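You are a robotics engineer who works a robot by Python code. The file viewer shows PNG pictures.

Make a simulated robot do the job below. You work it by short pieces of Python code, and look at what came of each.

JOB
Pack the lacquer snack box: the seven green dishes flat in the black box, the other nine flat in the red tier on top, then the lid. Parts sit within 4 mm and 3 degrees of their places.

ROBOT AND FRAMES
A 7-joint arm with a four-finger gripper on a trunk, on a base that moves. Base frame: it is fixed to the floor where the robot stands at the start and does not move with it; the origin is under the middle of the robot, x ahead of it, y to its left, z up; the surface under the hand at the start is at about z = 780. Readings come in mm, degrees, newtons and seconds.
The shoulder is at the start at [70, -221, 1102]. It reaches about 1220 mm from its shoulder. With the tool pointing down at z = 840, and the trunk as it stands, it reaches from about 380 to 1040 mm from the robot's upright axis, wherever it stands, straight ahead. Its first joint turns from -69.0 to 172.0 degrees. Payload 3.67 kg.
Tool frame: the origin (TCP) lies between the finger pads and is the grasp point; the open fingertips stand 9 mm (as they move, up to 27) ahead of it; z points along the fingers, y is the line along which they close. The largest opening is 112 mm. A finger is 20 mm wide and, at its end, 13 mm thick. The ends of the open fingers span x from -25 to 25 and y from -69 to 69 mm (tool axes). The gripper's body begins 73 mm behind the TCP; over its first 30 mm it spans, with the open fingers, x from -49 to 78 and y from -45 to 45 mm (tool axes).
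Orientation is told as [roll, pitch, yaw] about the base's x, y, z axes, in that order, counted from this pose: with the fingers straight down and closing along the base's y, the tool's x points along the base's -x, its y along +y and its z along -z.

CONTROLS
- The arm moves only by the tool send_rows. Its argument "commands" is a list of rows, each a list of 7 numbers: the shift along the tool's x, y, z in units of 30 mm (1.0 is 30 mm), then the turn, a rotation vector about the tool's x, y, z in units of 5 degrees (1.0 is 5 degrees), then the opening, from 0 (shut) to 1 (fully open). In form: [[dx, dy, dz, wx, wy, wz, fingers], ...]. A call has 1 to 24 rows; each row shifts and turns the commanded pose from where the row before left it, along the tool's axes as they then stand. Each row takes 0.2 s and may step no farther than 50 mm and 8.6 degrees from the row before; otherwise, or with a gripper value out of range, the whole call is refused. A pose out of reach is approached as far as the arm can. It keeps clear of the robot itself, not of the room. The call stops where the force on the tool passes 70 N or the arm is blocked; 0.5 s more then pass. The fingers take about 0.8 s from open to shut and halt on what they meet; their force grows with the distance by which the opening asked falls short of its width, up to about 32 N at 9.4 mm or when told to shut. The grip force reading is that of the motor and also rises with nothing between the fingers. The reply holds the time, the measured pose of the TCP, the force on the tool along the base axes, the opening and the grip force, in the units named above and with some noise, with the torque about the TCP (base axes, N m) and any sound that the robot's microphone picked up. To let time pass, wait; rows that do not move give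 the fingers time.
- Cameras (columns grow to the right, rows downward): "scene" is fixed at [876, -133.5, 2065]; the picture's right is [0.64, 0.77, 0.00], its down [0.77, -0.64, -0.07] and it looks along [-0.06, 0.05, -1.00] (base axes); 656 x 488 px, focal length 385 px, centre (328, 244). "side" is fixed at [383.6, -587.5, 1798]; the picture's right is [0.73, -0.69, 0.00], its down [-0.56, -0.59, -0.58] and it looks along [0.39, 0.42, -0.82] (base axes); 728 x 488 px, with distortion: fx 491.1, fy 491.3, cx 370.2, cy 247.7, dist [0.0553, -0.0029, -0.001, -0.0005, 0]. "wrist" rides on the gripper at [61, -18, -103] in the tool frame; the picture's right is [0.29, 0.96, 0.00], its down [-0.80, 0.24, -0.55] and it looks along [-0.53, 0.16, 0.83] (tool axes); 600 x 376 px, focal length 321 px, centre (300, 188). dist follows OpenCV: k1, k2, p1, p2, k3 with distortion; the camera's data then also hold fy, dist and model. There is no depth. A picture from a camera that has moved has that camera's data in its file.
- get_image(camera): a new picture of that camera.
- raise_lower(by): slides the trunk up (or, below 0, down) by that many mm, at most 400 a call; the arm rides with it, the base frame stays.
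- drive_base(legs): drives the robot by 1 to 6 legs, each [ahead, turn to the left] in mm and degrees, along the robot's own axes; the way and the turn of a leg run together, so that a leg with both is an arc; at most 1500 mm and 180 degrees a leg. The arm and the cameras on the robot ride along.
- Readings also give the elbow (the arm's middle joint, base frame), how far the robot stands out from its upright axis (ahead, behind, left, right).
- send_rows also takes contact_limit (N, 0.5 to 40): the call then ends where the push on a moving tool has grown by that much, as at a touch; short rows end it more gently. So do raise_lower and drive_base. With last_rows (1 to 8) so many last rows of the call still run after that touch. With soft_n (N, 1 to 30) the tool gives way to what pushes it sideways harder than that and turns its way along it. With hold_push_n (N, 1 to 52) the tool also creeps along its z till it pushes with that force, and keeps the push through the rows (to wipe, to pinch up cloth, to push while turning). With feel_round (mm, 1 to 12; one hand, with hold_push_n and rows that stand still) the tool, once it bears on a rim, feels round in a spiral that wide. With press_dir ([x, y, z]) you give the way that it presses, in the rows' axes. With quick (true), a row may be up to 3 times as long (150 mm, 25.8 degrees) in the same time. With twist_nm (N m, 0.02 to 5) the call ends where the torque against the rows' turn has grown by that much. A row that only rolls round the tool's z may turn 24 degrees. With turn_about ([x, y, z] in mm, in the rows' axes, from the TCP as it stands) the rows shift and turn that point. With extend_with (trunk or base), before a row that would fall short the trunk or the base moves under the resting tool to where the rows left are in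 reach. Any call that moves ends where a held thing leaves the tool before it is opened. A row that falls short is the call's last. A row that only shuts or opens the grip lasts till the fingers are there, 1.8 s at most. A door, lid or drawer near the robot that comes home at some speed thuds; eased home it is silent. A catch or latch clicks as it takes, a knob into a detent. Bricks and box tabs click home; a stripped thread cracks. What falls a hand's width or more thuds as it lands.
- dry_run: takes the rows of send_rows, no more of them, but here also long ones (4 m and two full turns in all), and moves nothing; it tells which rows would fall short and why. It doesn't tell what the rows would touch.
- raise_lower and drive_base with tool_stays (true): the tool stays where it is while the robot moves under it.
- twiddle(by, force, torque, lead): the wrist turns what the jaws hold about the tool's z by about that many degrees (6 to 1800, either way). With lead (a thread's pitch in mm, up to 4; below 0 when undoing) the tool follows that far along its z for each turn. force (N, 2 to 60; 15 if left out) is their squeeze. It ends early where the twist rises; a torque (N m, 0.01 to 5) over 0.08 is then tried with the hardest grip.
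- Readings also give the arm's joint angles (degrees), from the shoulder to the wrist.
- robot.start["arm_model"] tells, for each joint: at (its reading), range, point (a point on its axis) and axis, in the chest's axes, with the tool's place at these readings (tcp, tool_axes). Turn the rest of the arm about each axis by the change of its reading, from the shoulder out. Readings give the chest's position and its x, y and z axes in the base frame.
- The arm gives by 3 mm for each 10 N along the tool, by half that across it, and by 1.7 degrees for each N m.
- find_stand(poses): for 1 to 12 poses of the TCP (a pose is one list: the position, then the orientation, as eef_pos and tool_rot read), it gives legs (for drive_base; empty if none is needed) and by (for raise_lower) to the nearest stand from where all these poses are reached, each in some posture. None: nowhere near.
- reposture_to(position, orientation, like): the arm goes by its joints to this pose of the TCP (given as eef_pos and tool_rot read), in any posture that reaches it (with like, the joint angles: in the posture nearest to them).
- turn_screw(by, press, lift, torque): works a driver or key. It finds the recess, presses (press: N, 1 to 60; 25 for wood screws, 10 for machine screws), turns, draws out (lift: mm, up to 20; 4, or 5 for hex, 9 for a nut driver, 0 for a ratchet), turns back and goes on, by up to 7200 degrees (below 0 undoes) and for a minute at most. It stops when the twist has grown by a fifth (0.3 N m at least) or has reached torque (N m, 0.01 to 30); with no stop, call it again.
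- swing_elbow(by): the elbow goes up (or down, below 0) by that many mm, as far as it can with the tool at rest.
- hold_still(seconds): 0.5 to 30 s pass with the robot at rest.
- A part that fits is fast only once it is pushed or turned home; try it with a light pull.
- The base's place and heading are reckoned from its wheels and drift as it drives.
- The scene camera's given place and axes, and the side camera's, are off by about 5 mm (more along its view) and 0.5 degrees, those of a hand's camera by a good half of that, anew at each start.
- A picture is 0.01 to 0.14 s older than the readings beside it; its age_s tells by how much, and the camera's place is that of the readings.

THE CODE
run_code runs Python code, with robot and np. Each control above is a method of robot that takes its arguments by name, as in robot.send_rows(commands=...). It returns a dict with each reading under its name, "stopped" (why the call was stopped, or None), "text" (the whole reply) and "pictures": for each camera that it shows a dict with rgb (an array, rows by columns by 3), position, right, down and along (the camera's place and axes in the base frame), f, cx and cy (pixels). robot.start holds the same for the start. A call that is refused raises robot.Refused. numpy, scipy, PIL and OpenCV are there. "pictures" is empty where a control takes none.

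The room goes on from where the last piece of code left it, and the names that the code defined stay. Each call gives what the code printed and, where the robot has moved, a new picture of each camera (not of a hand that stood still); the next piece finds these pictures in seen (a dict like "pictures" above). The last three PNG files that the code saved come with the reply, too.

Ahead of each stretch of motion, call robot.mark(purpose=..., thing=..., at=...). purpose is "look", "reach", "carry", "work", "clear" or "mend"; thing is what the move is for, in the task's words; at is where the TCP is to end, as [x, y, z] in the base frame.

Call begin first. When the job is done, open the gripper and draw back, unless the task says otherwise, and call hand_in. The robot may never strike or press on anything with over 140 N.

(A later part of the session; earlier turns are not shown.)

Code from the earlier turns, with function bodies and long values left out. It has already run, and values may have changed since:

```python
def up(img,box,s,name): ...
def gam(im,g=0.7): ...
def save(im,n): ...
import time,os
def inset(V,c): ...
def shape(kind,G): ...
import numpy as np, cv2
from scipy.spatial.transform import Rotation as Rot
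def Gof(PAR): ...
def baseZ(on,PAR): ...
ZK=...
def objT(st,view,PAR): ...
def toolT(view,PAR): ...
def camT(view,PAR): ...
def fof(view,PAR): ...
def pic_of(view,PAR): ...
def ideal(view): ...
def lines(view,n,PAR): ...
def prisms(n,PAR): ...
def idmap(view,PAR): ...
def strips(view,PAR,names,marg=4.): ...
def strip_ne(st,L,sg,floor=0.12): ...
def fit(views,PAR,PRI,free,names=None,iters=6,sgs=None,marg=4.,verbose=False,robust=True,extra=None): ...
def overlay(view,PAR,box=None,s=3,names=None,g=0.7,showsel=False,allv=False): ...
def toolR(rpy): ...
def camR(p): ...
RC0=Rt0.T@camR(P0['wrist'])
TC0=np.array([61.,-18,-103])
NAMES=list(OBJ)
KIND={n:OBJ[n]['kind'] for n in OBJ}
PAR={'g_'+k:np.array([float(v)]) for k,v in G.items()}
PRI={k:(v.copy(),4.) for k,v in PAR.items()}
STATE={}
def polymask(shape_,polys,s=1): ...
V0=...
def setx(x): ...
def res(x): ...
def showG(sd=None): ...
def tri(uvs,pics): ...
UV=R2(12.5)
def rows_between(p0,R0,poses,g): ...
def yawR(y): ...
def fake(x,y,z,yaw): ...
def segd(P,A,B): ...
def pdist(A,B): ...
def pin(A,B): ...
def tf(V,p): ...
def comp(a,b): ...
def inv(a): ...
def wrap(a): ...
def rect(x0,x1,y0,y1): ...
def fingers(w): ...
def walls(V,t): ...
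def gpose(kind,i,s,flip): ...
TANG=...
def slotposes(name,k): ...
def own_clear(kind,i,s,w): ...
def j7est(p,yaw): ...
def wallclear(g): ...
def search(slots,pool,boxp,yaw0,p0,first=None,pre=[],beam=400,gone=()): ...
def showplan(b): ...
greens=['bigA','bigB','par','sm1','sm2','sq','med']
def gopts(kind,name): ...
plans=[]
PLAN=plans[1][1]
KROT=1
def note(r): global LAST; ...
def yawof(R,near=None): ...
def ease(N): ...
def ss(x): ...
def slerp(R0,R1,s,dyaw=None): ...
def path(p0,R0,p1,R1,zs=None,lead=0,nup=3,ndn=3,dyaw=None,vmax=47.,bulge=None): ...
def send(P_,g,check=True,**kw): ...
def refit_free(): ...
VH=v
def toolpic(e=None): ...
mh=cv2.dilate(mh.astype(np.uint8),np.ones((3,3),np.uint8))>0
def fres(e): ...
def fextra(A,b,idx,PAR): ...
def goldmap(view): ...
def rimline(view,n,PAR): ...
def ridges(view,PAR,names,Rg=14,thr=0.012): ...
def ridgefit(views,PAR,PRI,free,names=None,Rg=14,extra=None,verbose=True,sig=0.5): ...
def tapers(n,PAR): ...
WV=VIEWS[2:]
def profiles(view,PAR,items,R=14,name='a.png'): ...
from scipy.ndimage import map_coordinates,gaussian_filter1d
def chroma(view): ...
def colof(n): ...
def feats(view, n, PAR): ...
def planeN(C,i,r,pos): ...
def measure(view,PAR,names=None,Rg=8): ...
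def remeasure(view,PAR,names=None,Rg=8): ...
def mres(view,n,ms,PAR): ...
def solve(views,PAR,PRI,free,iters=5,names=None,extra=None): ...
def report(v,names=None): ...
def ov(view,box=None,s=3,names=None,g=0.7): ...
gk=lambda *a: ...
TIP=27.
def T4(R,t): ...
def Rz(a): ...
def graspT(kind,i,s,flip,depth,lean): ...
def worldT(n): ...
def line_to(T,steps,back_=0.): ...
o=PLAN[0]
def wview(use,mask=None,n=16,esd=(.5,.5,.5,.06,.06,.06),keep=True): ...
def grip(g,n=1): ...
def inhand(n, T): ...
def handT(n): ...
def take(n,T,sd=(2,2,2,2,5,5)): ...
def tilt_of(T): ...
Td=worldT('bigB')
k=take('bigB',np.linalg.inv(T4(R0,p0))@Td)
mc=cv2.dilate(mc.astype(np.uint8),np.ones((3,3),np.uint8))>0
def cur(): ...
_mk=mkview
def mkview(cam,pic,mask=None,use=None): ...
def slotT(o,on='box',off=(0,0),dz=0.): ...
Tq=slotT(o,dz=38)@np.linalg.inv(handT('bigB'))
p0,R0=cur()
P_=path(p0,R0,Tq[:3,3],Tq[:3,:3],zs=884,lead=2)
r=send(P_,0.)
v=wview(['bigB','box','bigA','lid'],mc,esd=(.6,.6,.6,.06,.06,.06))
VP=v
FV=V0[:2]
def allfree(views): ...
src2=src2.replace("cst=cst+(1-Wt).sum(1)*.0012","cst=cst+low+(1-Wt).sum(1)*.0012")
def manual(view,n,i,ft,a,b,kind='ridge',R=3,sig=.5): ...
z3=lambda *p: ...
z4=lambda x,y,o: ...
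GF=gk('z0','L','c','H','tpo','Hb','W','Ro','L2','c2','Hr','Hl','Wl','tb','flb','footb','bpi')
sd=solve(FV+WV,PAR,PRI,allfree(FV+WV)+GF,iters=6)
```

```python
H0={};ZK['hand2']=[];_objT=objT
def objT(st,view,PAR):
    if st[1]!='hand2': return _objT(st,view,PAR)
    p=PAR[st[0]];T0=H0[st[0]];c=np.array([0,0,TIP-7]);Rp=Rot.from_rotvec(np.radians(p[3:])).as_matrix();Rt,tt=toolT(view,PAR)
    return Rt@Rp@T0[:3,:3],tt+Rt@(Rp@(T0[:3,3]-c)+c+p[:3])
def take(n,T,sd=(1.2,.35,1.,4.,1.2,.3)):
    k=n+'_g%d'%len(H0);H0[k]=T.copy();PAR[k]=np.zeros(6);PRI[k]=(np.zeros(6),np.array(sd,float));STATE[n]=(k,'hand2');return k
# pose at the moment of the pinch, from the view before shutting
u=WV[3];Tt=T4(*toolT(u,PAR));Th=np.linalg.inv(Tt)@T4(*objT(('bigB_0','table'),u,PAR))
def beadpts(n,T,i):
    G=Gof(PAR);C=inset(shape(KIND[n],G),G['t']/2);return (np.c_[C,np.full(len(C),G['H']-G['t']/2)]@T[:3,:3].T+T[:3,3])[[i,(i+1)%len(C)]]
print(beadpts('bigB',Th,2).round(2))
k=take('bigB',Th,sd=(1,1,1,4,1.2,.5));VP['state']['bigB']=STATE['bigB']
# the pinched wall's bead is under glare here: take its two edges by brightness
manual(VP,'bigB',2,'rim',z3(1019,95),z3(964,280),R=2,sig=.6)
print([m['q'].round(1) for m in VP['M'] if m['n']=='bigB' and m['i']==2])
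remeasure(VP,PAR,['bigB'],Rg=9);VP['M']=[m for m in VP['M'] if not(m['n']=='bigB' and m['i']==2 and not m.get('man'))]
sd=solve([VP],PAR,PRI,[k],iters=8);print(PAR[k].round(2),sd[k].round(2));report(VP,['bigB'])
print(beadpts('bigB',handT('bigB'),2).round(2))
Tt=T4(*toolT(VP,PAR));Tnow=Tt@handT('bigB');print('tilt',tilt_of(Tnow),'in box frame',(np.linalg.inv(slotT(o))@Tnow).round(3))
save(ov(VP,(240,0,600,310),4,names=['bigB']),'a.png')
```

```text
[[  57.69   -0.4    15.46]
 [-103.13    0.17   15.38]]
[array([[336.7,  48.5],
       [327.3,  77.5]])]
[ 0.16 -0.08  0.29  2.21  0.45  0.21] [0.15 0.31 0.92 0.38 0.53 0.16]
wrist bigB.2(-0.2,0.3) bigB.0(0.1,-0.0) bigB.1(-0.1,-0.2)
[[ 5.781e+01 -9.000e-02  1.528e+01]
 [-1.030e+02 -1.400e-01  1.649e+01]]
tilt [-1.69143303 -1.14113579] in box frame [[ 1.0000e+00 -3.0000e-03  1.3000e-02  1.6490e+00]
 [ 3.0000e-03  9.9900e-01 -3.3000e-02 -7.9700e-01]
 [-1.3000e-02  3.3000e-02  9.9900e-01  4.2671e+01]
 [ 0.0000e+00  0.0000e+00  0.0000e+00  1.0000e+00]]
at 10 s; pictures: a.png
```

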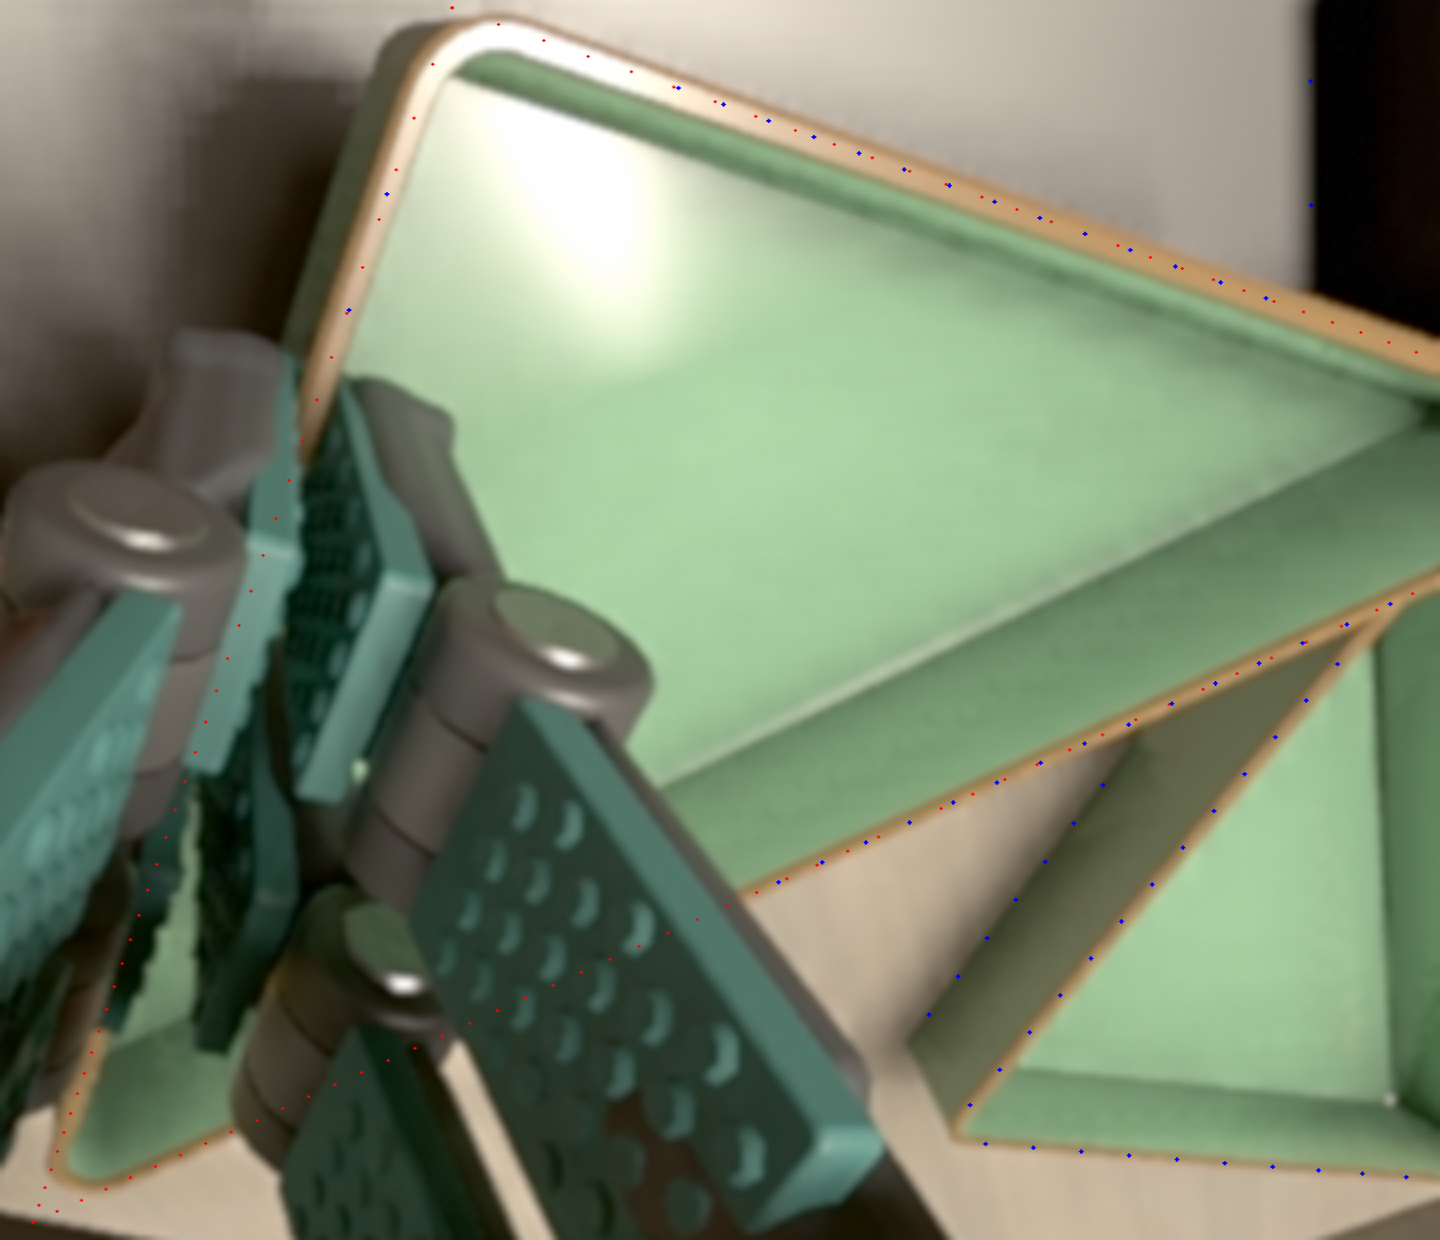

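```python
from scipy.optimize import linprog
def explode(polys,m,lim=1.7,wts={}):
    names=list(polys);N=len(names);A=[];b=[];half=max(np.abs(P_).max() for P_ in polys.values())
    for a,na in enumerate(names):
        Pa=polys[na]
        for i in range(len(Pa)):
            p,q=Pa[i],Pa[(i+1)%len(Pa)];e=(q-p)/np.linalg.norm(q-p);n=np.array([e[1],-e[0]])
            if np.abs(n).max()>.999 and abs(p@n-half)<.5:
                r=np.zeros(2*N+1);r[2*a:2*a+2]=n;r[-1]=wts.get(na,1);A.append(r);b.append(m)
            for c,nc in enumerate(names):
                if c<=a: continue
                Pc=polys[nc];on=np.abs((Pc-p)@n)<.5
                if on.sum()==2:
                    s=np.sort((Pc[on]-p)@e)
                    if min(s[1],np.linalg.norm(q-p))-max(s[0],0)>5:
                        r=np.zeros(2*N+1);r[2*a:2*a+2]=n;r[2*c:2*c+2]=-n;r[-1]=max(wts.get(na,1),wts.get(nc,1));A.append(r);b.append(0)
        for an in np.arange(16)*np.pi/8:
            r=np.zeros(2*N+1);r[2*a:2*a+2]=np.cos(an),np.sin(an);A.append(r);b.append(lim)
    s=linprog(-np.eye(2*N+1)[-1],A_ub=np.array(A),b_ub=b,bounds=(None,None));return {n:s.x[2*a:2*a+2] for a,n in enumerate(names)},s.x[-1]
G0=dict(Gof(PAR));G0['c']=0
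EXP,gap=explode({s:tf(shape(TANG[s][0],G0),slotposes(s,KROT)[0]) for s in TANG},2.3,lim=1.9,wts={'par':1.3});print({a:b.round(2) for a,b in EXP.items()},gap)
def send(P_,g,check=True,frm=None,**kw):
    p0,R0=cur() if frm is None else (frm[:3,3],frm[:3,:3]);rows=rows_between(p0,R0,P_,g)
    if check:
        t=robot.dry_run(commands=rows[:24])['text']
        if 'every row is in reach' not in t: print('DRY:',t);raise RuntimeError('reach')
    for a in range(0,len(rows),24):
        r=robot.send_rows(commands=rows[a:a+24],**kw)
        if r['stopped']: break
    note(r);print('   aim',P_[-1][0].round(1),'elbow uv',(np.array(r['elbow'][:2])@UV).round(),r['elbow'][2]);return r
PAR['g_flb'][0]=3.
def PT(T): return (T[:3,3].copy(),T[:3,:3].copy())
Hi=np.linalg.inv(handT('bigB'));off=EXP['big2'];away=np.array([0,-1.5])
P_=[PT(slotT(o,off=off+away*a,dz=dz)@Hi) for a,dz in((1,39),(1,30),(1,20),(1,11),(.5,7),(0,5),(0,3.5),(0,2),(0,.5),(0,-1),(0,-2.5),(0,-4))]
print(P_[0][0],Tt[:3,3])
robot.mark(purpose='carry',thing='large green triangle dish',at=P_[-4][0].round(1).tolist())
r=send(P_,0.,frm=Tt,contact_limit=4)
```

```text
{'big1': array([-1.29,  0.23]), 'big2': array([-0.93,  1.29]), 'med': array([ 1.29, -1.29]), 's1': array([-1.39, -1.29]), 'sq': array([-0.68, -0.58]), 's2': array([-0.32,  0.48]), 'par': array([0.99, 0.26])} 1.007056631252323
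[736.91408045 146.90363462 864.62186706] [735.27914994 149.04159801 868.74049155]
t 13.0 stop stopped in row 8: the force on the tool changed by as much as was asked; the commanded pose now lies on the row's line, as far along as the tool got eef [737.9, 148.7, 830.3] [9.0, -0.4, 57.6] | via cam [739.4 148.4 830. ] [ 9.01 -0.32 57.49] | F [-0.3, -0.4, -1.5] T [-0.04, -0.05, 0.02] w 3.1 g 29.1 J [125.0, 18.8, 41.7, 117.1, -58.0, -42.6, 22.7]
   aim [736.6 148.4 821.6] elbow uv [ 655. -381.] 1366.4
at 13 s; pictures: scene, wrist, side
```

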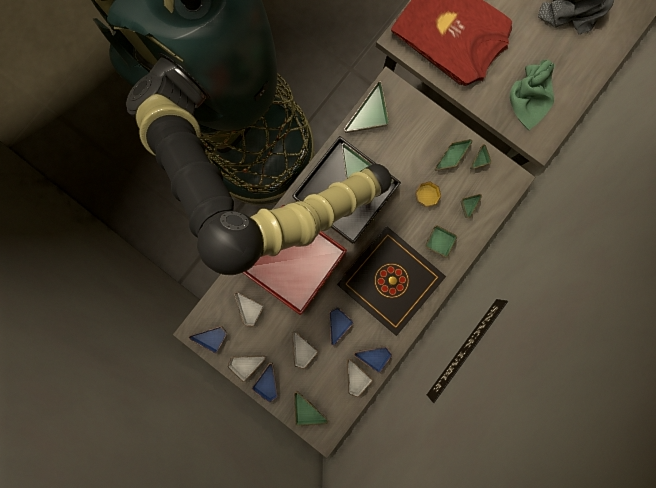

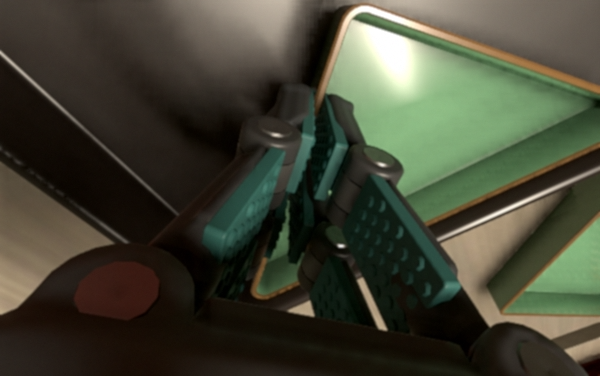

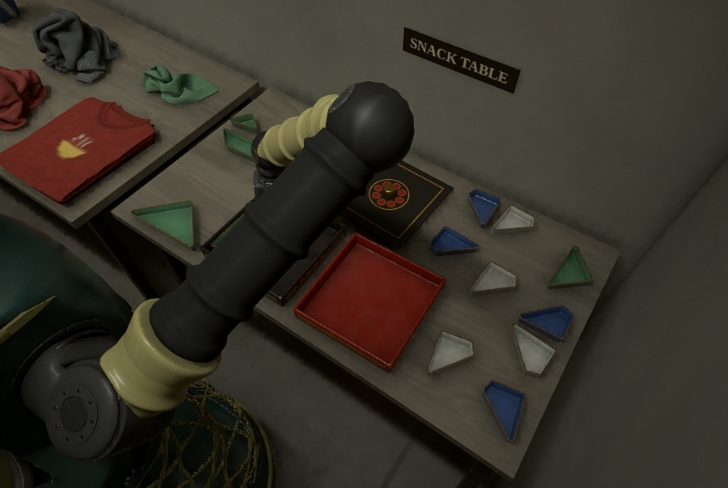

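```python
print(r['text'])
k2=take('bigB',handT('bigB'),sd=(.5,.3,.7,2,1.2,.3))
PAR['box_1']=PAR['box_0'].copy();PRI['box_1']=(PAR['box_0'].copy(),np.array([2,2,.7]));STATE['box']=('box_1','table')
v=wview(['bigB','box','bigA'],mc,esd=(.6,.6,.6,.06,.06,.06));VQ=v
remeasure(v,PAR,Rg=6);report(v)
save(ov(v,g=.5),'a.png')
up(gam(np.clip(v['pic']['rgb'],0,255),0.5),(0,0,600,376),3,'b.png')
```

```text
time: 13.0
eef_pos: [737.9, 148.7, 830.3]
tool_rot: [9.0, -0.4, 57.6]
force: [-0.3, -0.4, -1.5]
torque: [-0.04, -0.05, 0.02]
width: 3.1
grip_force: 29.1
joint angles: [125.0, 18.8, 41.7, 117.1, -58.0, -42.6, 22.7]
elbow: [721.9, -230.4, 1366.4]
joints allow a turn about the tool's z of: [210.0, -200.0]
trunk travel left (down, up): [-551.0, 289.0]
robot x, y, heading: [158.9, 21.4, 12.8]
stands out: [681.0, 280.0, 300.0, 455.0]
chest position: [158.2, 16.4, 1103.0]
chest axes: [[0.9749, 0.2224, -0.0003], [-0.2224, 0.9749, 0.0002], [0.0003, -0.0002, 1.0]]
stopped in row 8: the force on the tool changed by as much as was asked; the commanded pose now lies on the row's line, as far along as the tool got
wrist bigB.0(-1.1,-0.7) bigB.1(0.0,-0.4) box.1OT(0.3,0.6) box.2OT(1.7,1.1) bigA.1(-2.2,-2.0) bigA.1OB(-2.5,-2.1) bigA.2(0.8,0.1)
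at 13 s; pictures: a.png, b.png
```

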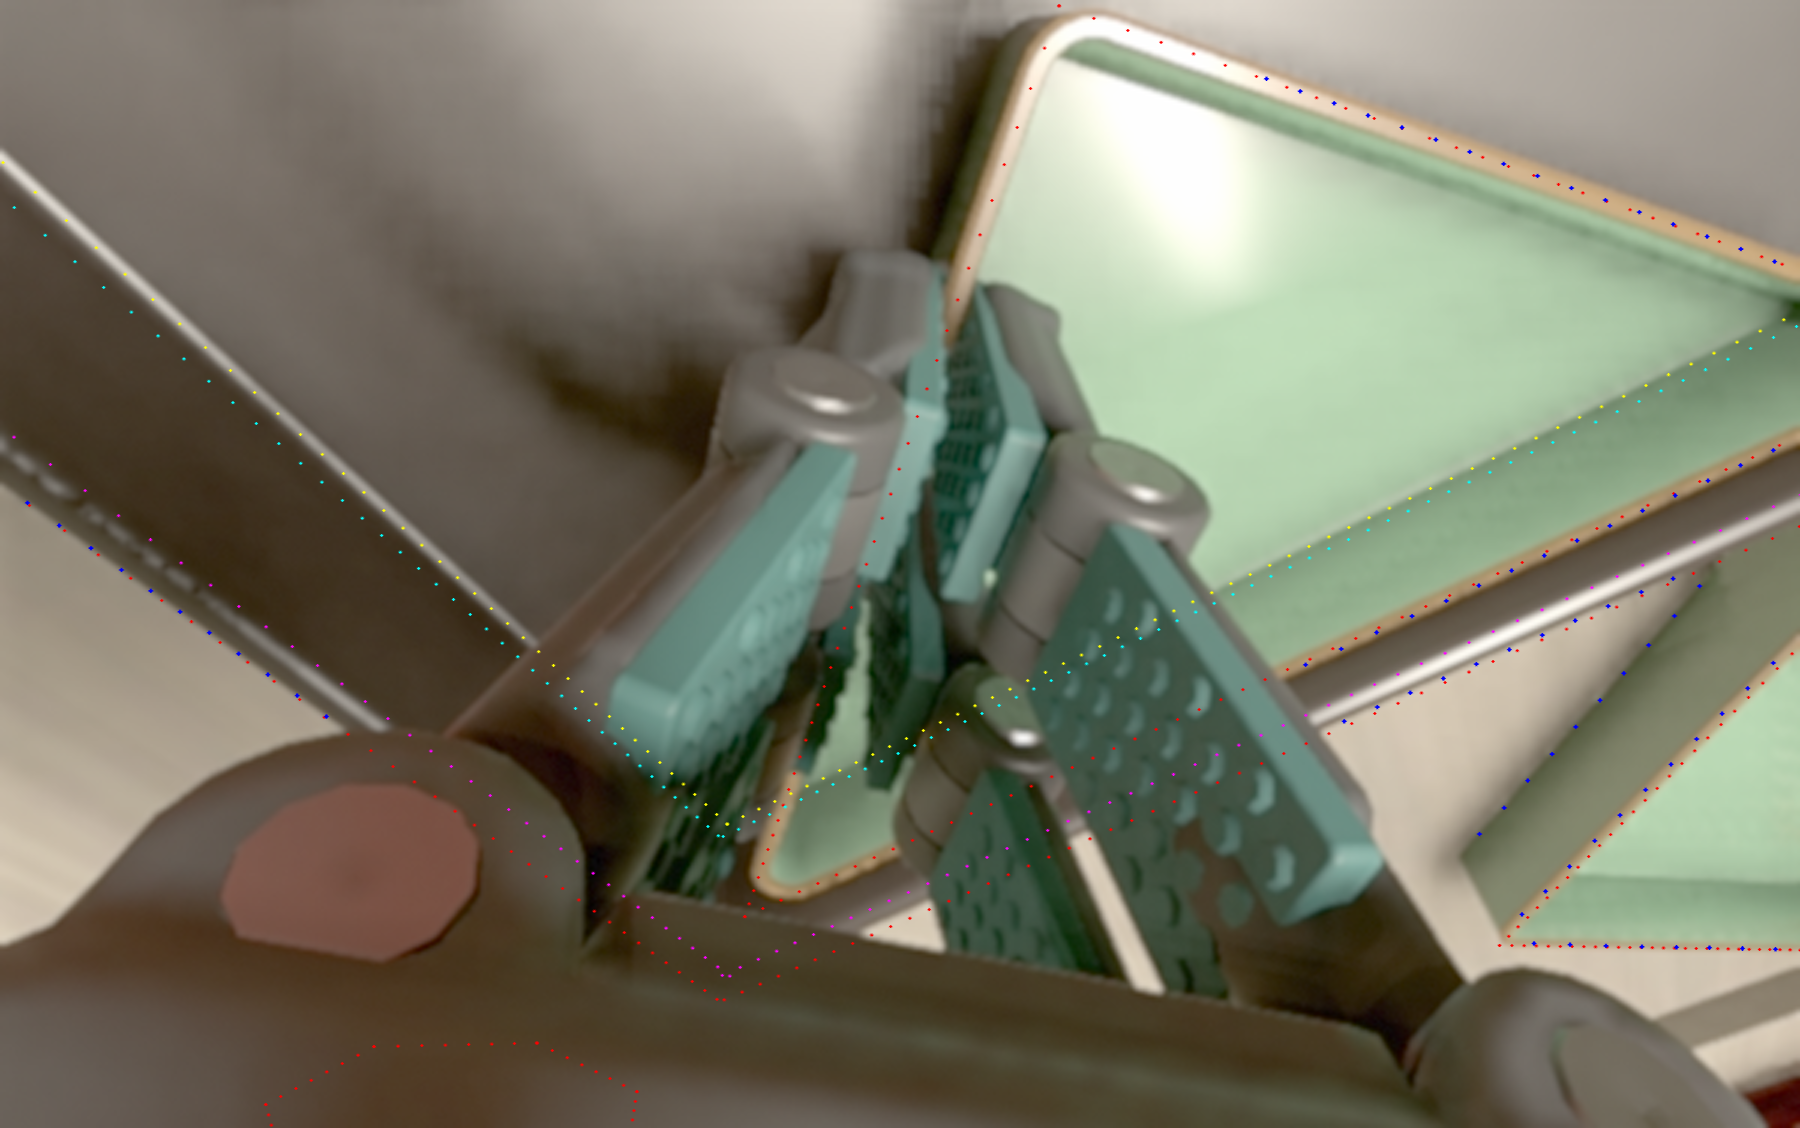

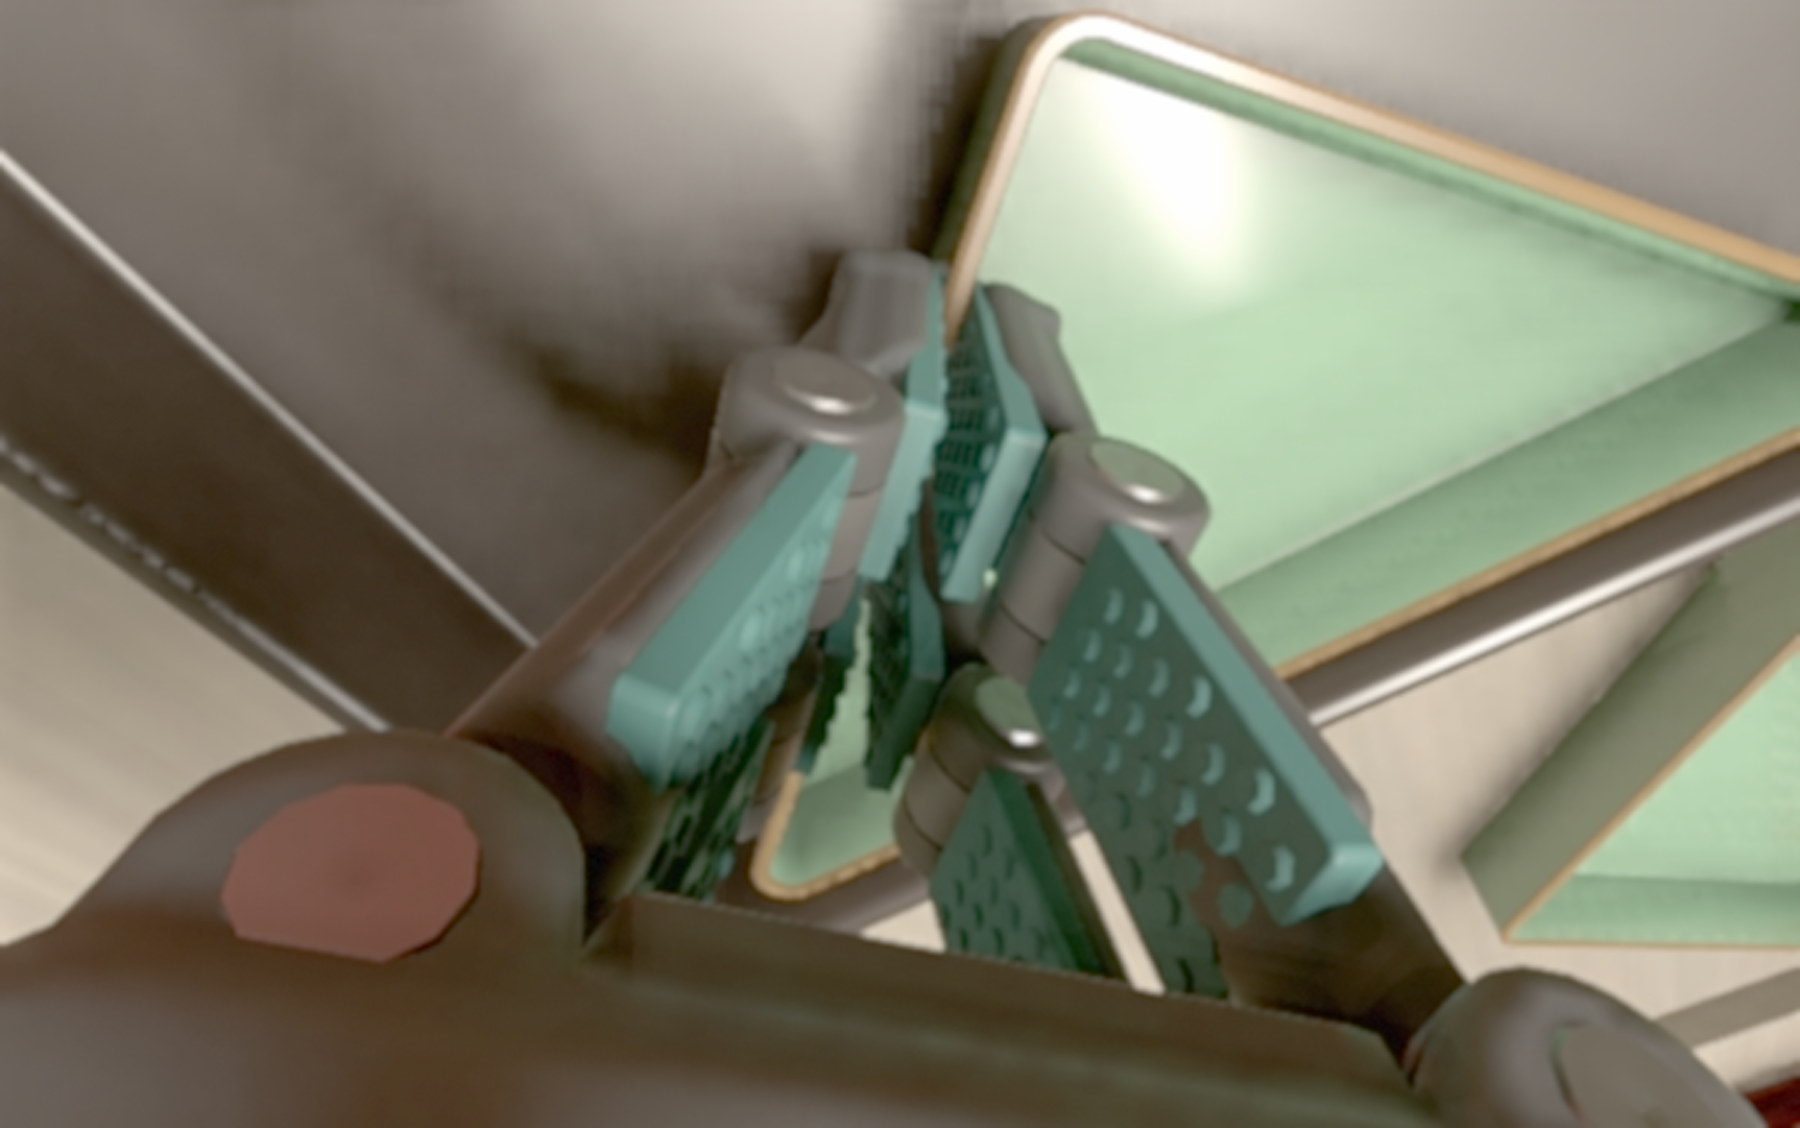

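```python
src2=src2.replace("if ft in('HO','HI','HB','IB') or ft=='IT' and KIND[n]!='tier': continue","if ft in('HO','IB') or ft=='IT' and KIND[n]!='tier' or (ft in('HI','HB') and (view['cam']!='wrist' or any((m['n'],m['i'],m['ft'])==(n,i,ft) and m.get('man') for m in view.get('M',[])))): continue")
src2=src2.replace("if ft=='rim': good=~mk[iy,ix]&(ID[iy,ix]//32==j)","if ft=='rim': good=~mk[iy,ix]&(ID[iy,ix]//32==j)\n            elif ft in('HI','HB'): good=~mk[iy,ix]&(cv2.erode((ID//32==j).astype(np.uint8),np.ones((7,7) if ft=='HB' else (1,1),np.uint8))[iy,ix]>0)&(gap<-12)")
src2=src2.replace("                else:\n                    if dish:\n","                elif ft in('HI','HB'):\n                    lm=Y[...,2]*(1 if KIND[n]=='box' else (1-.5*np.clip(Y[...,0],0,1.5)))*Wt;rsp=(lm[:,K-2:K+3].mean(1)-np.maximum(lm[:,:2].mean(1),lm[:,-2:].mean(1)))*(Wt.min(1)>.5)/120;costs.append(-np.sqrt(np.maximum(rsp,0)+.01)*3)\n                else:\n                    if dish:\n")
src2=src2.replace("{'rim':.3,'OB':.7,'OT':.4,'IT':.6}","{'rim':.3,'OB':.7,'OT':.4,'IT':.6,'HI':.7,'HB':.7}")
exec(src2)
STATE['box']=('box_0','table');VQ['state']['box']=STATE['box']
manual(VQ,'bigB',2,'rim',z3(1017,95),z3(962,280),R=2,sig=.6);VQ['drop']=[('bigB',2,'rim')]
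remeasure(VQ,PAR,Rg=4)
sd=solve(FV+WV,PAR,PRI,allfree(FV+WV)+GF,iters=8);remeasure(VQ,PAR,Rg=3)
sd=solve(FV+WV,PAR,PRI,allfree(FV+WV)+GF,iters=6)
def status(sd=None):
    print({k[2:]:round(float(v[0]),2) for k,v in PAR.items() if k in GF},'cam',PAR['cam_wrist'].round(2))
def inslot(n,o,view,on='box'):
    Tn=T4(*objT(view['state'][n],view,PAR));B=T4(*objT(view['state'][on],view,PAR));D=np.linalg.inv(B)@Tn
    sp=min(slotposes(o['slot'],KROT),key=lambda p:abs(wrap(p[2]-o['sp'][2]))) if on=='box' else o['sp']
    print(n,'off',(D[:2,3]-sp[:2]).round(2),'yaw',round(wrap(np.degrees(np.arctan2(D[1,0],D[0,0]))-sp[2]),2),'z',D[2,3].round(2),'tilt',tilt_of(D).round(2),'want',EXP[o['slot']].round(2))
    return D
status();print([PAR[u['ekey']].round(1)[:3] for u in WV],PAR['box_0'].round(2),PAR[k2].round(2));report(VQ);report(VP)
inslot('bigB',o,VQ);inslot('bigB',o,VP);
```

```text
{'L': 236.99, 'c': 0.2, 'Ro': 45.9, 'c2': 0.52, 'L2': 240.54, 'H': 25.13, 'W': 252.59, 'tb': 5.36, 'Hb': 41.1, 'flb': 3.28, 'Hr': 47.17, 'Hl': 7.49, 'Wl': 253.88, 'z0': 782.79, 'tpo': 4.35, 'bpi': 0.34, 'footb': -0.19} cam [-1.27  0.27  1.41  0.17  0.01 -0.19  0.06]
[array([-1.5,  0.5,  0.7]), array([ 0.6,  0.3, -0.4]), array([ 0.4, -0.5, -1.1]), array([ 0.1,  0.5, -0.6]), array([-0.2,  0. ,  0.6]), array([-0.5, -0.1,  0.6])] [705.43  97.15  12.41] [-0.1   0.02 -0.1  -0.03 -0.38 -0.06]
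wrist bigB.2(-0.5,0.6) bigB.0(0.0,0.1) bigB.1(0.2,-0.1) box.1OT(-0.2,0.3) box.1HI(0.5,0.6) box.1HB(-1.1,-0.3) box.2OT(0.2,-0.4) box.2HI(0.5,0.2) bigA.1(0.2,-0.1) bigA.1OB(-0.2,-0.2) bigA.2(0.1,-0.3)
wrist box.1HI(-0.7,-0.1) box.1HB(0.2,0.5) box.3IB(4.3,4.0) box.1OT(0.2,0.0) bigA.1(0.3,-0.0) bigA.1OB(0.1,0.2) bigA.2(0.0,-0.0) bigB.2(-0.2,0.3) bigB.0(0.1,-0.1) bigB.1(-0.1,-0.1)
bigB off [0.52 1.1 ] yaw 0.16 z 9.32 tilt [ 0.28 -0.11] want [-0.93  1.29]
bigB off [-1.21  0.99] yaw 0.16 z 44.54 tilt [-2.23 -0.83] want [-0.93  1.29]
at 13 s; pictures: none, as the robot has not moved
```

```python
Tt=T4(*toolT(VQ,PAR));PAR_flb=PAR['g_flb'][0];Hi=np.linalg.inv(handT('bigB'))
P_=[PT(slotT(o,off=off,dz=dz-PAR_flb)@Hi) for dz in(9.0,8,7,6,5,4,3)]
r=send(P_,0.,frm=Tt,contact_limit=5);print(r['text'])
```

```text
t 14.2 stop stopped in row 4: the force on the tool changed by as much as was asked; the commanded pose now lies on the row's line, as far along as the tool got eef [738.2, 147.0, 830.6] [8.6, -0.2, 57.5] | via cam [737.1 147.1 830.3] [ 8.76 -0.22 57.32] | F [0.0, -0.5, -2.1] T [0.0, -0.03, -0.02] w 3.1 g 29.2 J [125.2, 18.5, 41.5, 117.3, -58.0, -42.5, 23.2]
   aim [736.7 148.4 824.6] elbow uv [ 654. -377.] 1370.3
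time: 14.2
eef_pos: [738.2, 147.0, 830.6]
tool_rot: [8.6, -0.2, 57.5]
force: [0.0, -0.5, -2.1]
torque: [0.0, -0.03, -0.02]
width: 3.1
grip_force: 29.2
joint angles: [125.2, 18.5, 41.5, 117.3, -58.0, -42.5, 23.2]
elbow: [719.8, -226.5, 1370.3]
joints allow a turn about the tool's z of: [210.0, -200.0]
trunk travel left (down, up): [-551.0, 289.0]
robot x, y, heading: [158.9, 21.4, 12.8]
stands out: [680.0, 280.0, 300.0, 453.0]
chest position: [158.1, 16.4, 1103.0]
chest axes: [[0.9749, 0.2224, -0.0003], [-0.2224, 0.9749, 0.0003], [0.0003, -0.0002, 1.0]]
stopped in row 4: the force on the tool changed by as much as was asked; the commanded pose now lies on the row's line, as far along as the tool got
at 14 s; pictures: scene, wrist, side
```

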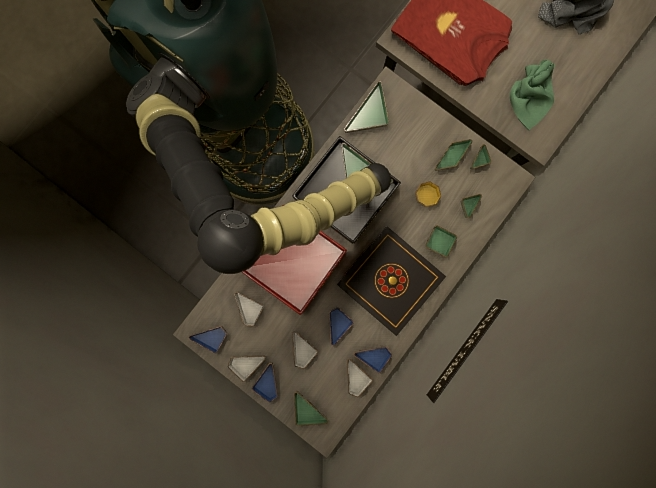

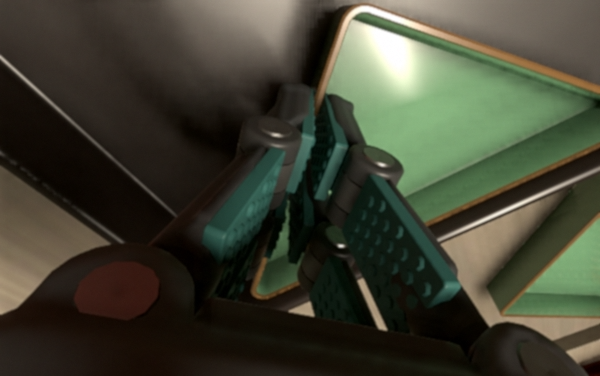

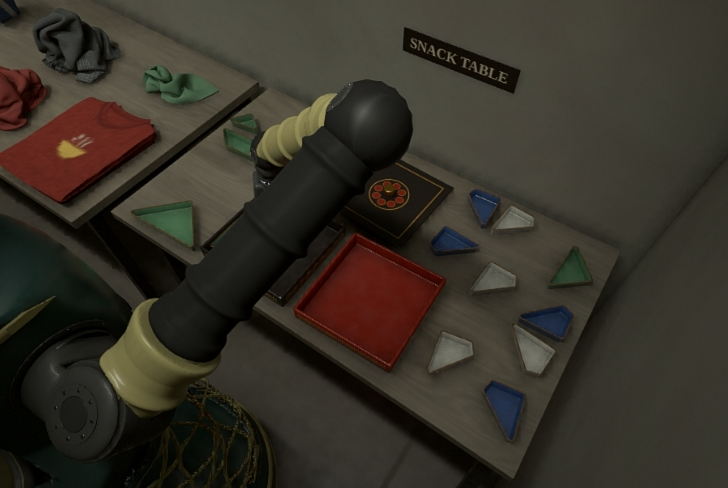

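```python
k3=take('bigB',handT('bigB'),sd=(.5,.3,.7,2,1.2,.3))
v=wview(['bigB','box','bigA'],mc,esd=(.6,.6,.6,.06,.06,.06));VR=v
manual(v,'bigB',2,'rim',z3(1017,95),z3(962,280),R=2,sig=.6);v['drop']=[('bigB',2,'rim')]
for Rg in(5,3):
    remeasure(v,PAR,Rg=Rg);sd=solve([v],PAR,PRI,[v['ekey'],k3],iters=5)
report(v);inslot('bigB',o,v);print(PAR[v['ekey']].round(2),PAR[k3].round(2))
o2=PLAN[1];print(o2)
Tg2=graspT('small',o2['side'],o2['s'],o2['flip'],14.,7.);Tw2=worldT('sm1')@Tg2;print(Tw2.round(2),PAR['sm1_0'])
G=Gof(PAR);V=shape('small',G);print(V,np.linalg.norm(V[1]-V[2]))
```

```text
wrist bigB.2(-0.4,0.5) bigB.0(0.0,0.0) bigB.1(0.2,-0.1) box.1OT(-0.2,0.2) box.1HI(0.1,1.3) box.1HB(-1.2,-0.4) box.2OT(0.3,-0.1) box.2HI(0.6,0.5) bigA.1(0.2,0.1) bigA.1OB(-0.4,-0.0) bigA.2(-0.1,-0.1)
bigB off [-0.92  0.79] yaw -0.03 z 9.41 tilt [ 0.12 -0.12] want [-0.93  1.29]
[-0.95  0.68  0.54 -0.01  0.02 -0.01] [-0.02  0.01 -0.01 -0.12  0.   -0.03]
{'slot': 's1', 'dish': 'sm1', 'side': 2, 's': np.float64(-36.30508652763321), 'flip': 1, 'sp': array([-5.95000000e+01, -9.91666667e+01, -6.89969916e-15]), 'gp': array([943.7466164 , 522.54628219, -21.26001919]), 'gq': array([660.92282115,  17.12761659,  57.28332189]), 'blk': set(), 'need': {'sq', 'big1'}}
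[[-9.3000e-01  3.8000e-01 -5.0000e-02  9.4097e+02]
 [ 3.8000e-01  9.2000e-01 -1.1000e-01  5.3242e+02]
 [ 0.0000e+00 -1.2000e-01 -9.9000e-01  8.2072e+02]
 [ 0.0000e+00  0.0000e+00  0.0000e+00  1.0000e+00]] [909.6406394  515.17996964 -67.23542949]
[[-58.77133588 -19.55190582]
 [ 58.77133588 -19.55190582]
 [  0.          39.21943005]] 83.11522027613859
at 14 s; pictures: none, as the robot has not moved
```

```python
mu=mh|mc
PAR['g_flb'][0]=7.;PRI['g_flb']=(np.array([7.]),.7)
PRI['g_bpi']=(np.array([1.]),1.)
PAR['g_flv']=np.array([3.3]);PRI['g_flv']=(np.array([3.3]),3.)
src2=src2.replace("'HB':(W(inset(V,t+G['bpi']+.6),zf+.2),0.),'IB':(W(inset(V,t+G['bpi']+.3),zf+.4),0.)","'HB':(W(inset(V,t+G['bpi']+.6),zf+G['flv']),0.),'IB':(W(inset(V,t+G['bpi']+2.),zf+G['flv']),0.)").replace("+['tx','ty','rb','footb']","+['tx','ty','rb','footb','flv']");exec(src2)
PAR['g_flv'][0]=-3.;PRI['g_flv']=(np.array([0.]),3.);GF.append('g_flv')
def put(n,on,Tworld):
    k=n+'_p%d'%len([q for q in PAR if q.startswith(n+'_p')]);PAR[k]=np.array([Tworld[0,3],Tworld[1,3],np.degrees(np.arctan2(Tworld[1,0],Tworld[0,0]))]);PRI[k]=(PAR[k].copy(),np.array([2,2,1.5]));STATE[n]=(k,on);return k
def leave_to(Tnow,Tnext,wrel,wnext,zs,down=1.2,out=18.,purpose=None,thing=None,hover=26.,dyaw=None,shift=(0,0),Tset=None):
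    # set down, open, draw out along the fingers, and go on to the hover over the next grasp
    p,R=PT(Tnow if Tset is None else Tset);P_=[];g=[]
    if down is not None: p=p+[shift[0],shift[1],-down];P_.append((p,R));g.append(0.)
    P_.append((p,R));g.append(wrel/112)
    p2=p-R[:,2]*out;P_.append((p2,R));g.append(wrel/112)
    Q=path(p2,R,Tnext[:3,3]-Tnext[:3,2]*hover,Tnext[:3,:3],zs=zs,lead=1,nup=2,dyaw=dyaw)
    gq=[(wrel+(wnext-wrel)*ss((i-1)/max(len(Q)*.5,1)))/112 for i in range(len(Q))]
    return P_,g,Q,gq
def go_on(Tnow,Tnext,wrel,wnext,zs,thing,nxt,**kw):
    P_,g,Q,gq=leave_to(Tnow,Tnext,wrel,wnext,zs,**kw)
    t=robot.dry_run(commands=rows_between(*PT(Tnow),P_+Q,g+gq)[:24])['text']
    if 'every row is in reach' not in t: print('DRY:',t);raise RuntimeError('reach')
    print('rows',len(P_),len(Q))
    return P_,g,Q,gq
o2['s']=-(np.linalg.norm(V[1]-V[2])/2-2.6)
Tg2=graspT('small',o2['side'],o2['s'],o2['flip'],14.,7.);Tw2=worldT('sm1')@Tg2
Tt=T4(*toolT(VR,PAR));put('bigB','box',Tt@handT('bigB'))
P_,g,Q,gq=go_on(Tt,Tw2,11,11,885,'a','b')
robot.mark(purpose='clear',thing='large green triangle dish',at=P_[-1][0].round(1).tolist())
r=send(P_,g,frm=Tt,check=False)
robot.mark(purpose='reach',thing='small green triangle dish',at=Tw2[:3,3].round(1).tolist())
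r=send(Q,gq,frm=T4(P_[-1][1],P_[-1][0]))
```

```text
DRY: would fall short: row 15, 16 (row 15: joint 2 at its end (1 is at the shoulder); short by 7.0 mm and 1.0 degrees; no clear posture reaches the last pose from here; it does with the base 100.0 mm ahead and 0.0 to the left; it does with the tool turned by [28.0, -11.0, 0.0] degrees about the base axes; with extend_with the robot looks for a place from which the rows are in reach)
Traceback (most recent call last):
  File "code34", line 28, in <module>
    P_,g,Q,gq=go_on(Tt,Tw2,11,11,885,'a','b')
              ~~~~~^^^^^^^^^^^^^^^^^^^^^^^^^^
  File "code34", line 22, in go_on
    if 'every row is in reach' not in t: print('DRY:',t);raise RuntimeError('reach')
                                                         ^^^^^^^^^^^^^^^^^^^^^^^^^^^
RuntimeError: reach
at 14 s; pictures: scene, wrist, side
```

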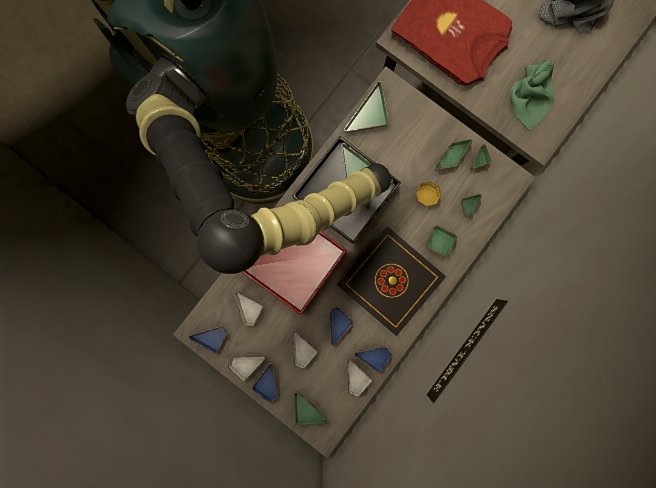

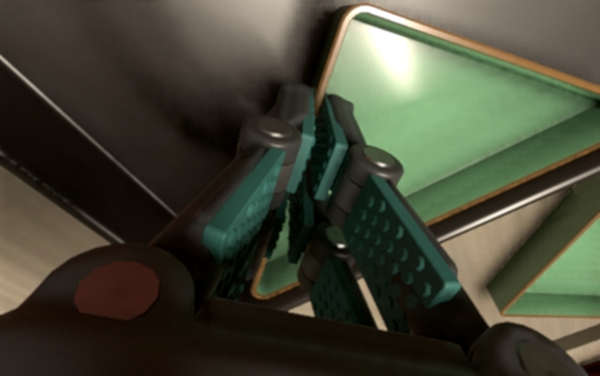

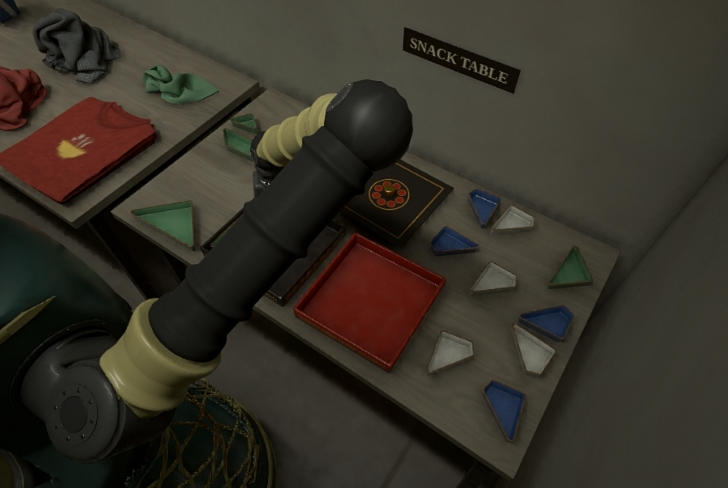

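```python
_rc={}
def reach_ok(T,yaw):
    key=tuple(np.r_[T[:3,3].round(),T[:3,2].round(2),round(yaw)])
    if key not in _rc:
        p0,R0=cur();dy=yaw-yawof(R0);P_=[(p0+[0,0,60],R0)]+[(p0+(T[:3,3]-p0)*s+[0,0,60],slerp(R0,T[:3,:3],s,dy)) for s in(.25,.5,.75,1)]+[PT(T)]
        _rc[key]='every row is in reach' in robot.dry_run(commands=rows_between(p0,R0,P_,0))['text']
    return _rc[key]
def gopts(kind,name):
    G=Gof(PAR);V=shape(kind,G);l=np.linalg.norm(V[1]-V[2])
    return {'big':[(0,0),(1,25),(2,-25),(1,40),(2,-40)],'med':[(0,0),(1,13),(2,-13)],'small':[(0,0)]+([(1,l/2-2.6),(2,-l/2+2.6)] if name=='s1' else []),'sq':[(i,0) for i in range(4)],
    'parB':[(0,-14.5),(2,-14.5)],'qA':[(0,-1),(2,10)],'qB':[(0,-10),(2,1)]}[kind]
def search(slots,pool,boxp,yaw0,pre=[],beam=5000,zplace=830,lastfree=None):
    G=Gof(PAR);inner=inset(shape('box',G),G['tb']);opts=[]
    polys={s:tf(shape(k,G),ps_[0]) for s,(k,ps_) in slots.items()}
    tab={n:tf(shape(KIND[n],G),PAR[STATE[n][0]]) for n in NAMES if STATE[n][1]=='table'}
    for s,(k,ps_) in slots.items():
        for d in pool:
            if KIND[d]!=k: continue
            for (i,sv) in gopts(k,s):
                for fl in(0,1):
                    g=gpose(k,i,sv,fl);gp=comp(PAR[STATE[d][0]],g);Tg=graspT(k,i,sv,fl,14,7.5)
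                    blk={n for n in tab if n!=d and np.linalg.norm(tab[n].mean(0)-gp[:2])<260 and min(pdist(tf(f,gp),tab[n]) for f in fingers(12))<4}
                    Tw=worldT(d)@Tg;gl=gp.copy();gl[:2]-=Tw[:2,2]*150
                    if wallclear(gl)<20: continue
                    for sp in ps_:
                        gb=comp(sp,g);F=[tf(f,gb) for f in fingers(9)]
                        if min(pin(f,inner) for f in F)<4: continue
                        pre_hit=any(pdist(f,q)<3 for f in F for q in pre)
                        need={o for o in slots if o!=s and min(pdist(f,polys[o]) for f in F)<2.5}
                        gq=comp(boxp,gb)
                        for a in(-360,0,360):
                            yp=wrap(gp[2])+a;yq=yp+wrap(gq[2]-yp)
                            if abs(j7est(gp,yp))<140 and abs(j7est(gq,yq))<140:
                                dp=comp(boxp,sp);Tq=T4(Rz(dp[2]),[dp[0],dp[1],zplace-40])@Tg
                                if reach_ok(Tw,yp) and reach_ok(Tq,yq): opts.append(dict(slot=s,dish=d,side=i,s=sv,flip=fl,sp=sp,gp=np.array([*gp[:2],yp]),gq=np.array([*gq[:2],yq]),blk=blk,need=need,pre=pre_hit))
    B=[(0.,[],yaw0)]
    for step in range(len(slots)):
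        NB={};last=step==len(slots)-1
        for c,seq,y in B:
            S_={o['slot'] for o in seq};D={o['dish'] for o in seq}
            for j,o in enumerate(opts):
                if o['slot'] in S_ or o['dish'] in D or (o['blk']-D): continue
                if (o['need']&S_ or o['pre']) and (not last or o['slot']=='s1'): continue
                if last and lastfree and o['slot'] not in lastfree: continue
                d1,d2=abs(o['gp'][2]-y),abs(o['gq'][2]-o['gp'][2])
                c2=c+d1+d2+3*max(d1-120,0)+3*max(d2-120,0)+0.5*sum(max(abs(j7est(g,g[2]))-100,0) for g in(o['gp'],o['gq']))
                key=(frozenset(S_|{o['slot']}),frozenset(D|{o['dish']}),j)
                if key not in NB or NB[key][0]>c2: NB[key]=(c2,seq+[o],o['gq'][2])
        B=sorted(NB.values(),key=lambda z:z[0])[:beam]
        if not B: return None
    return B[0]
slots={s:(TANG[s][0],slotposes(s,KROT)) for s in TANG if s!='big2'};pre=[tf(shape('big',Gof(PAR)),slotposes('big2',KROT)[0])]
t0=time.time()
for lf in(['par'],['s2'],['sq']):
    b=search(slots,[g for g in greens if g!='bigB'],PAR['box_0'],57.4,pre=pre,lastfree=lf);print(lf,time.time()-t0)
    if b: showplan(b);plans.append(b)
```

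```text
['par'] 22.86396312713623
cost 432
   med -> med side 0 s 0 flip 1 [1165. -429.    8.] [778.  51.  57.] j7 -17 -25 wall 103
   sm1 -> s1 side 1 s 39.0 flip 0 [943. 529.  68.] [662.  23. 147.] j7 -14 -112 wall 101
   bigA -> big1 side 1 s 40 flip 0 [604. 315.  60.] [680.  61.  57.] j7 3 -19 wall 477
   sq -> sq side 1 s 0 flip 0 [1070.  243.  112.] [740.  73. 147.] j7 -77 -112 wall 46
   sm2 -> s2 side 0 s 0 flip 0 [1021.  390.  110.] [761. 109. 102.] j7 -65 -64 wall 66
   par -> par side 0 s -14.5 flip 1 [819. 428. 106.] [762. 125. 102.] j7 -51 -63 wall 261
['s2'] 32.01813006401062
['sq'] 41.6153564453125
at 14 s; pictures: scene, wrist, side
```

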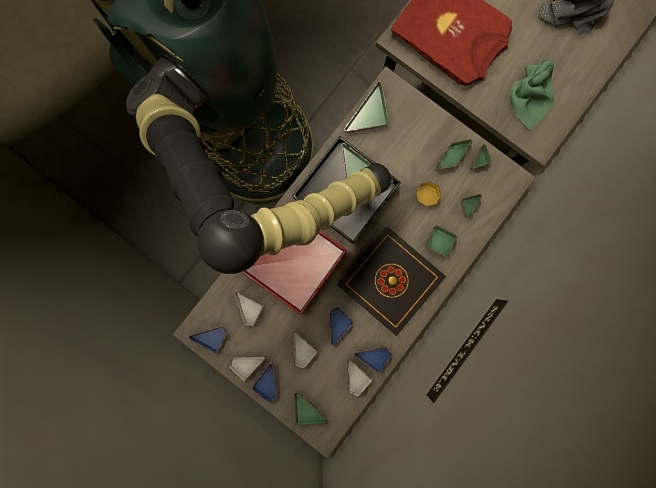

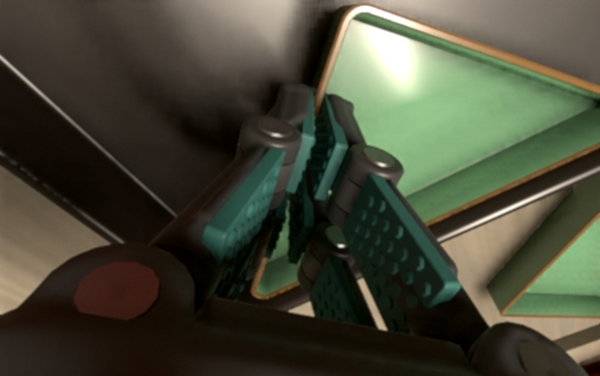

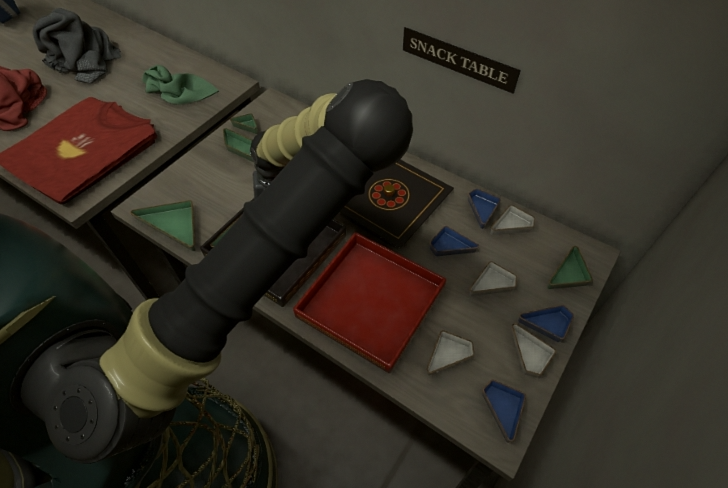

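```python
PLAN=[PLAN[0]]+plans[-1][1]
def pickT(o,depth=14.,lean=7.): return worldT(o['dish'])@graspT(KIND[o['dish']],o['side'],o['s'],o['flip'],depth,lean)
def release_and_go(Tt,Tnext,thing,nxt,wrel=11,wnext=12,zs=885,**kw):
    P_,g,Q,gq=go_on(Tt,Tnext,wrel,wnext,zs,'','',**kw)
    robot.mark(purpose='clear',thing=thing,at=P_[-1][0].round(1).tolist())
    r=send(P_,g,frm=Tt,check=False)
    if r['stopped']: return r
    robot.mark(purpose='reach',thing=nxt,at=Tnext[:3,3].round(1).tolist())
    return send(Q,gq,frm=T4(P_[-1][1],P_[-1][0]))
o=PLAN[1];r=release_and_go(Tt,pickT(o),'large green triangle dish','medium green triangle dish',hover=30)
```

```text
rows 3 19
t 15.4 stop None eef [738.7, 145.6, 844.4] [8.8, -0.3, 57.4] | via cam [739.3 145.5 845.8] [ 8.81 -0.26 57.32] | F [0.3, -0.1, 1.3] T [-0.01, 0.03, -0.02] w 10.9 g 0.0 J [126.4, 19.3, 42.0, 117.4, -56.7, -43.7, 22.2]
   aim [739.  146.2 847.6] elbow uv [ 648. -386.] 1376.4
t 20.3 stop None eef [1160.9, -421.2, 848.9] [-6.9, -0.1, 8.4] | via cam [1160.8 -421.1  848.7] [-6.86 -0.16  8.36] | F [-0.8, -0.2, 0.5] T [0.03, 0.01, 0.02] w 10.9 g 0.0 J [116.3, 41.6, 23.9, 58.7, -52.1, -64.8, 2.3]
   aim [1164.4 -423.2  850.5] elbow uv [ 603. -567.] 1251.1
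at 20 s; pictures: scene, wrist, side
```

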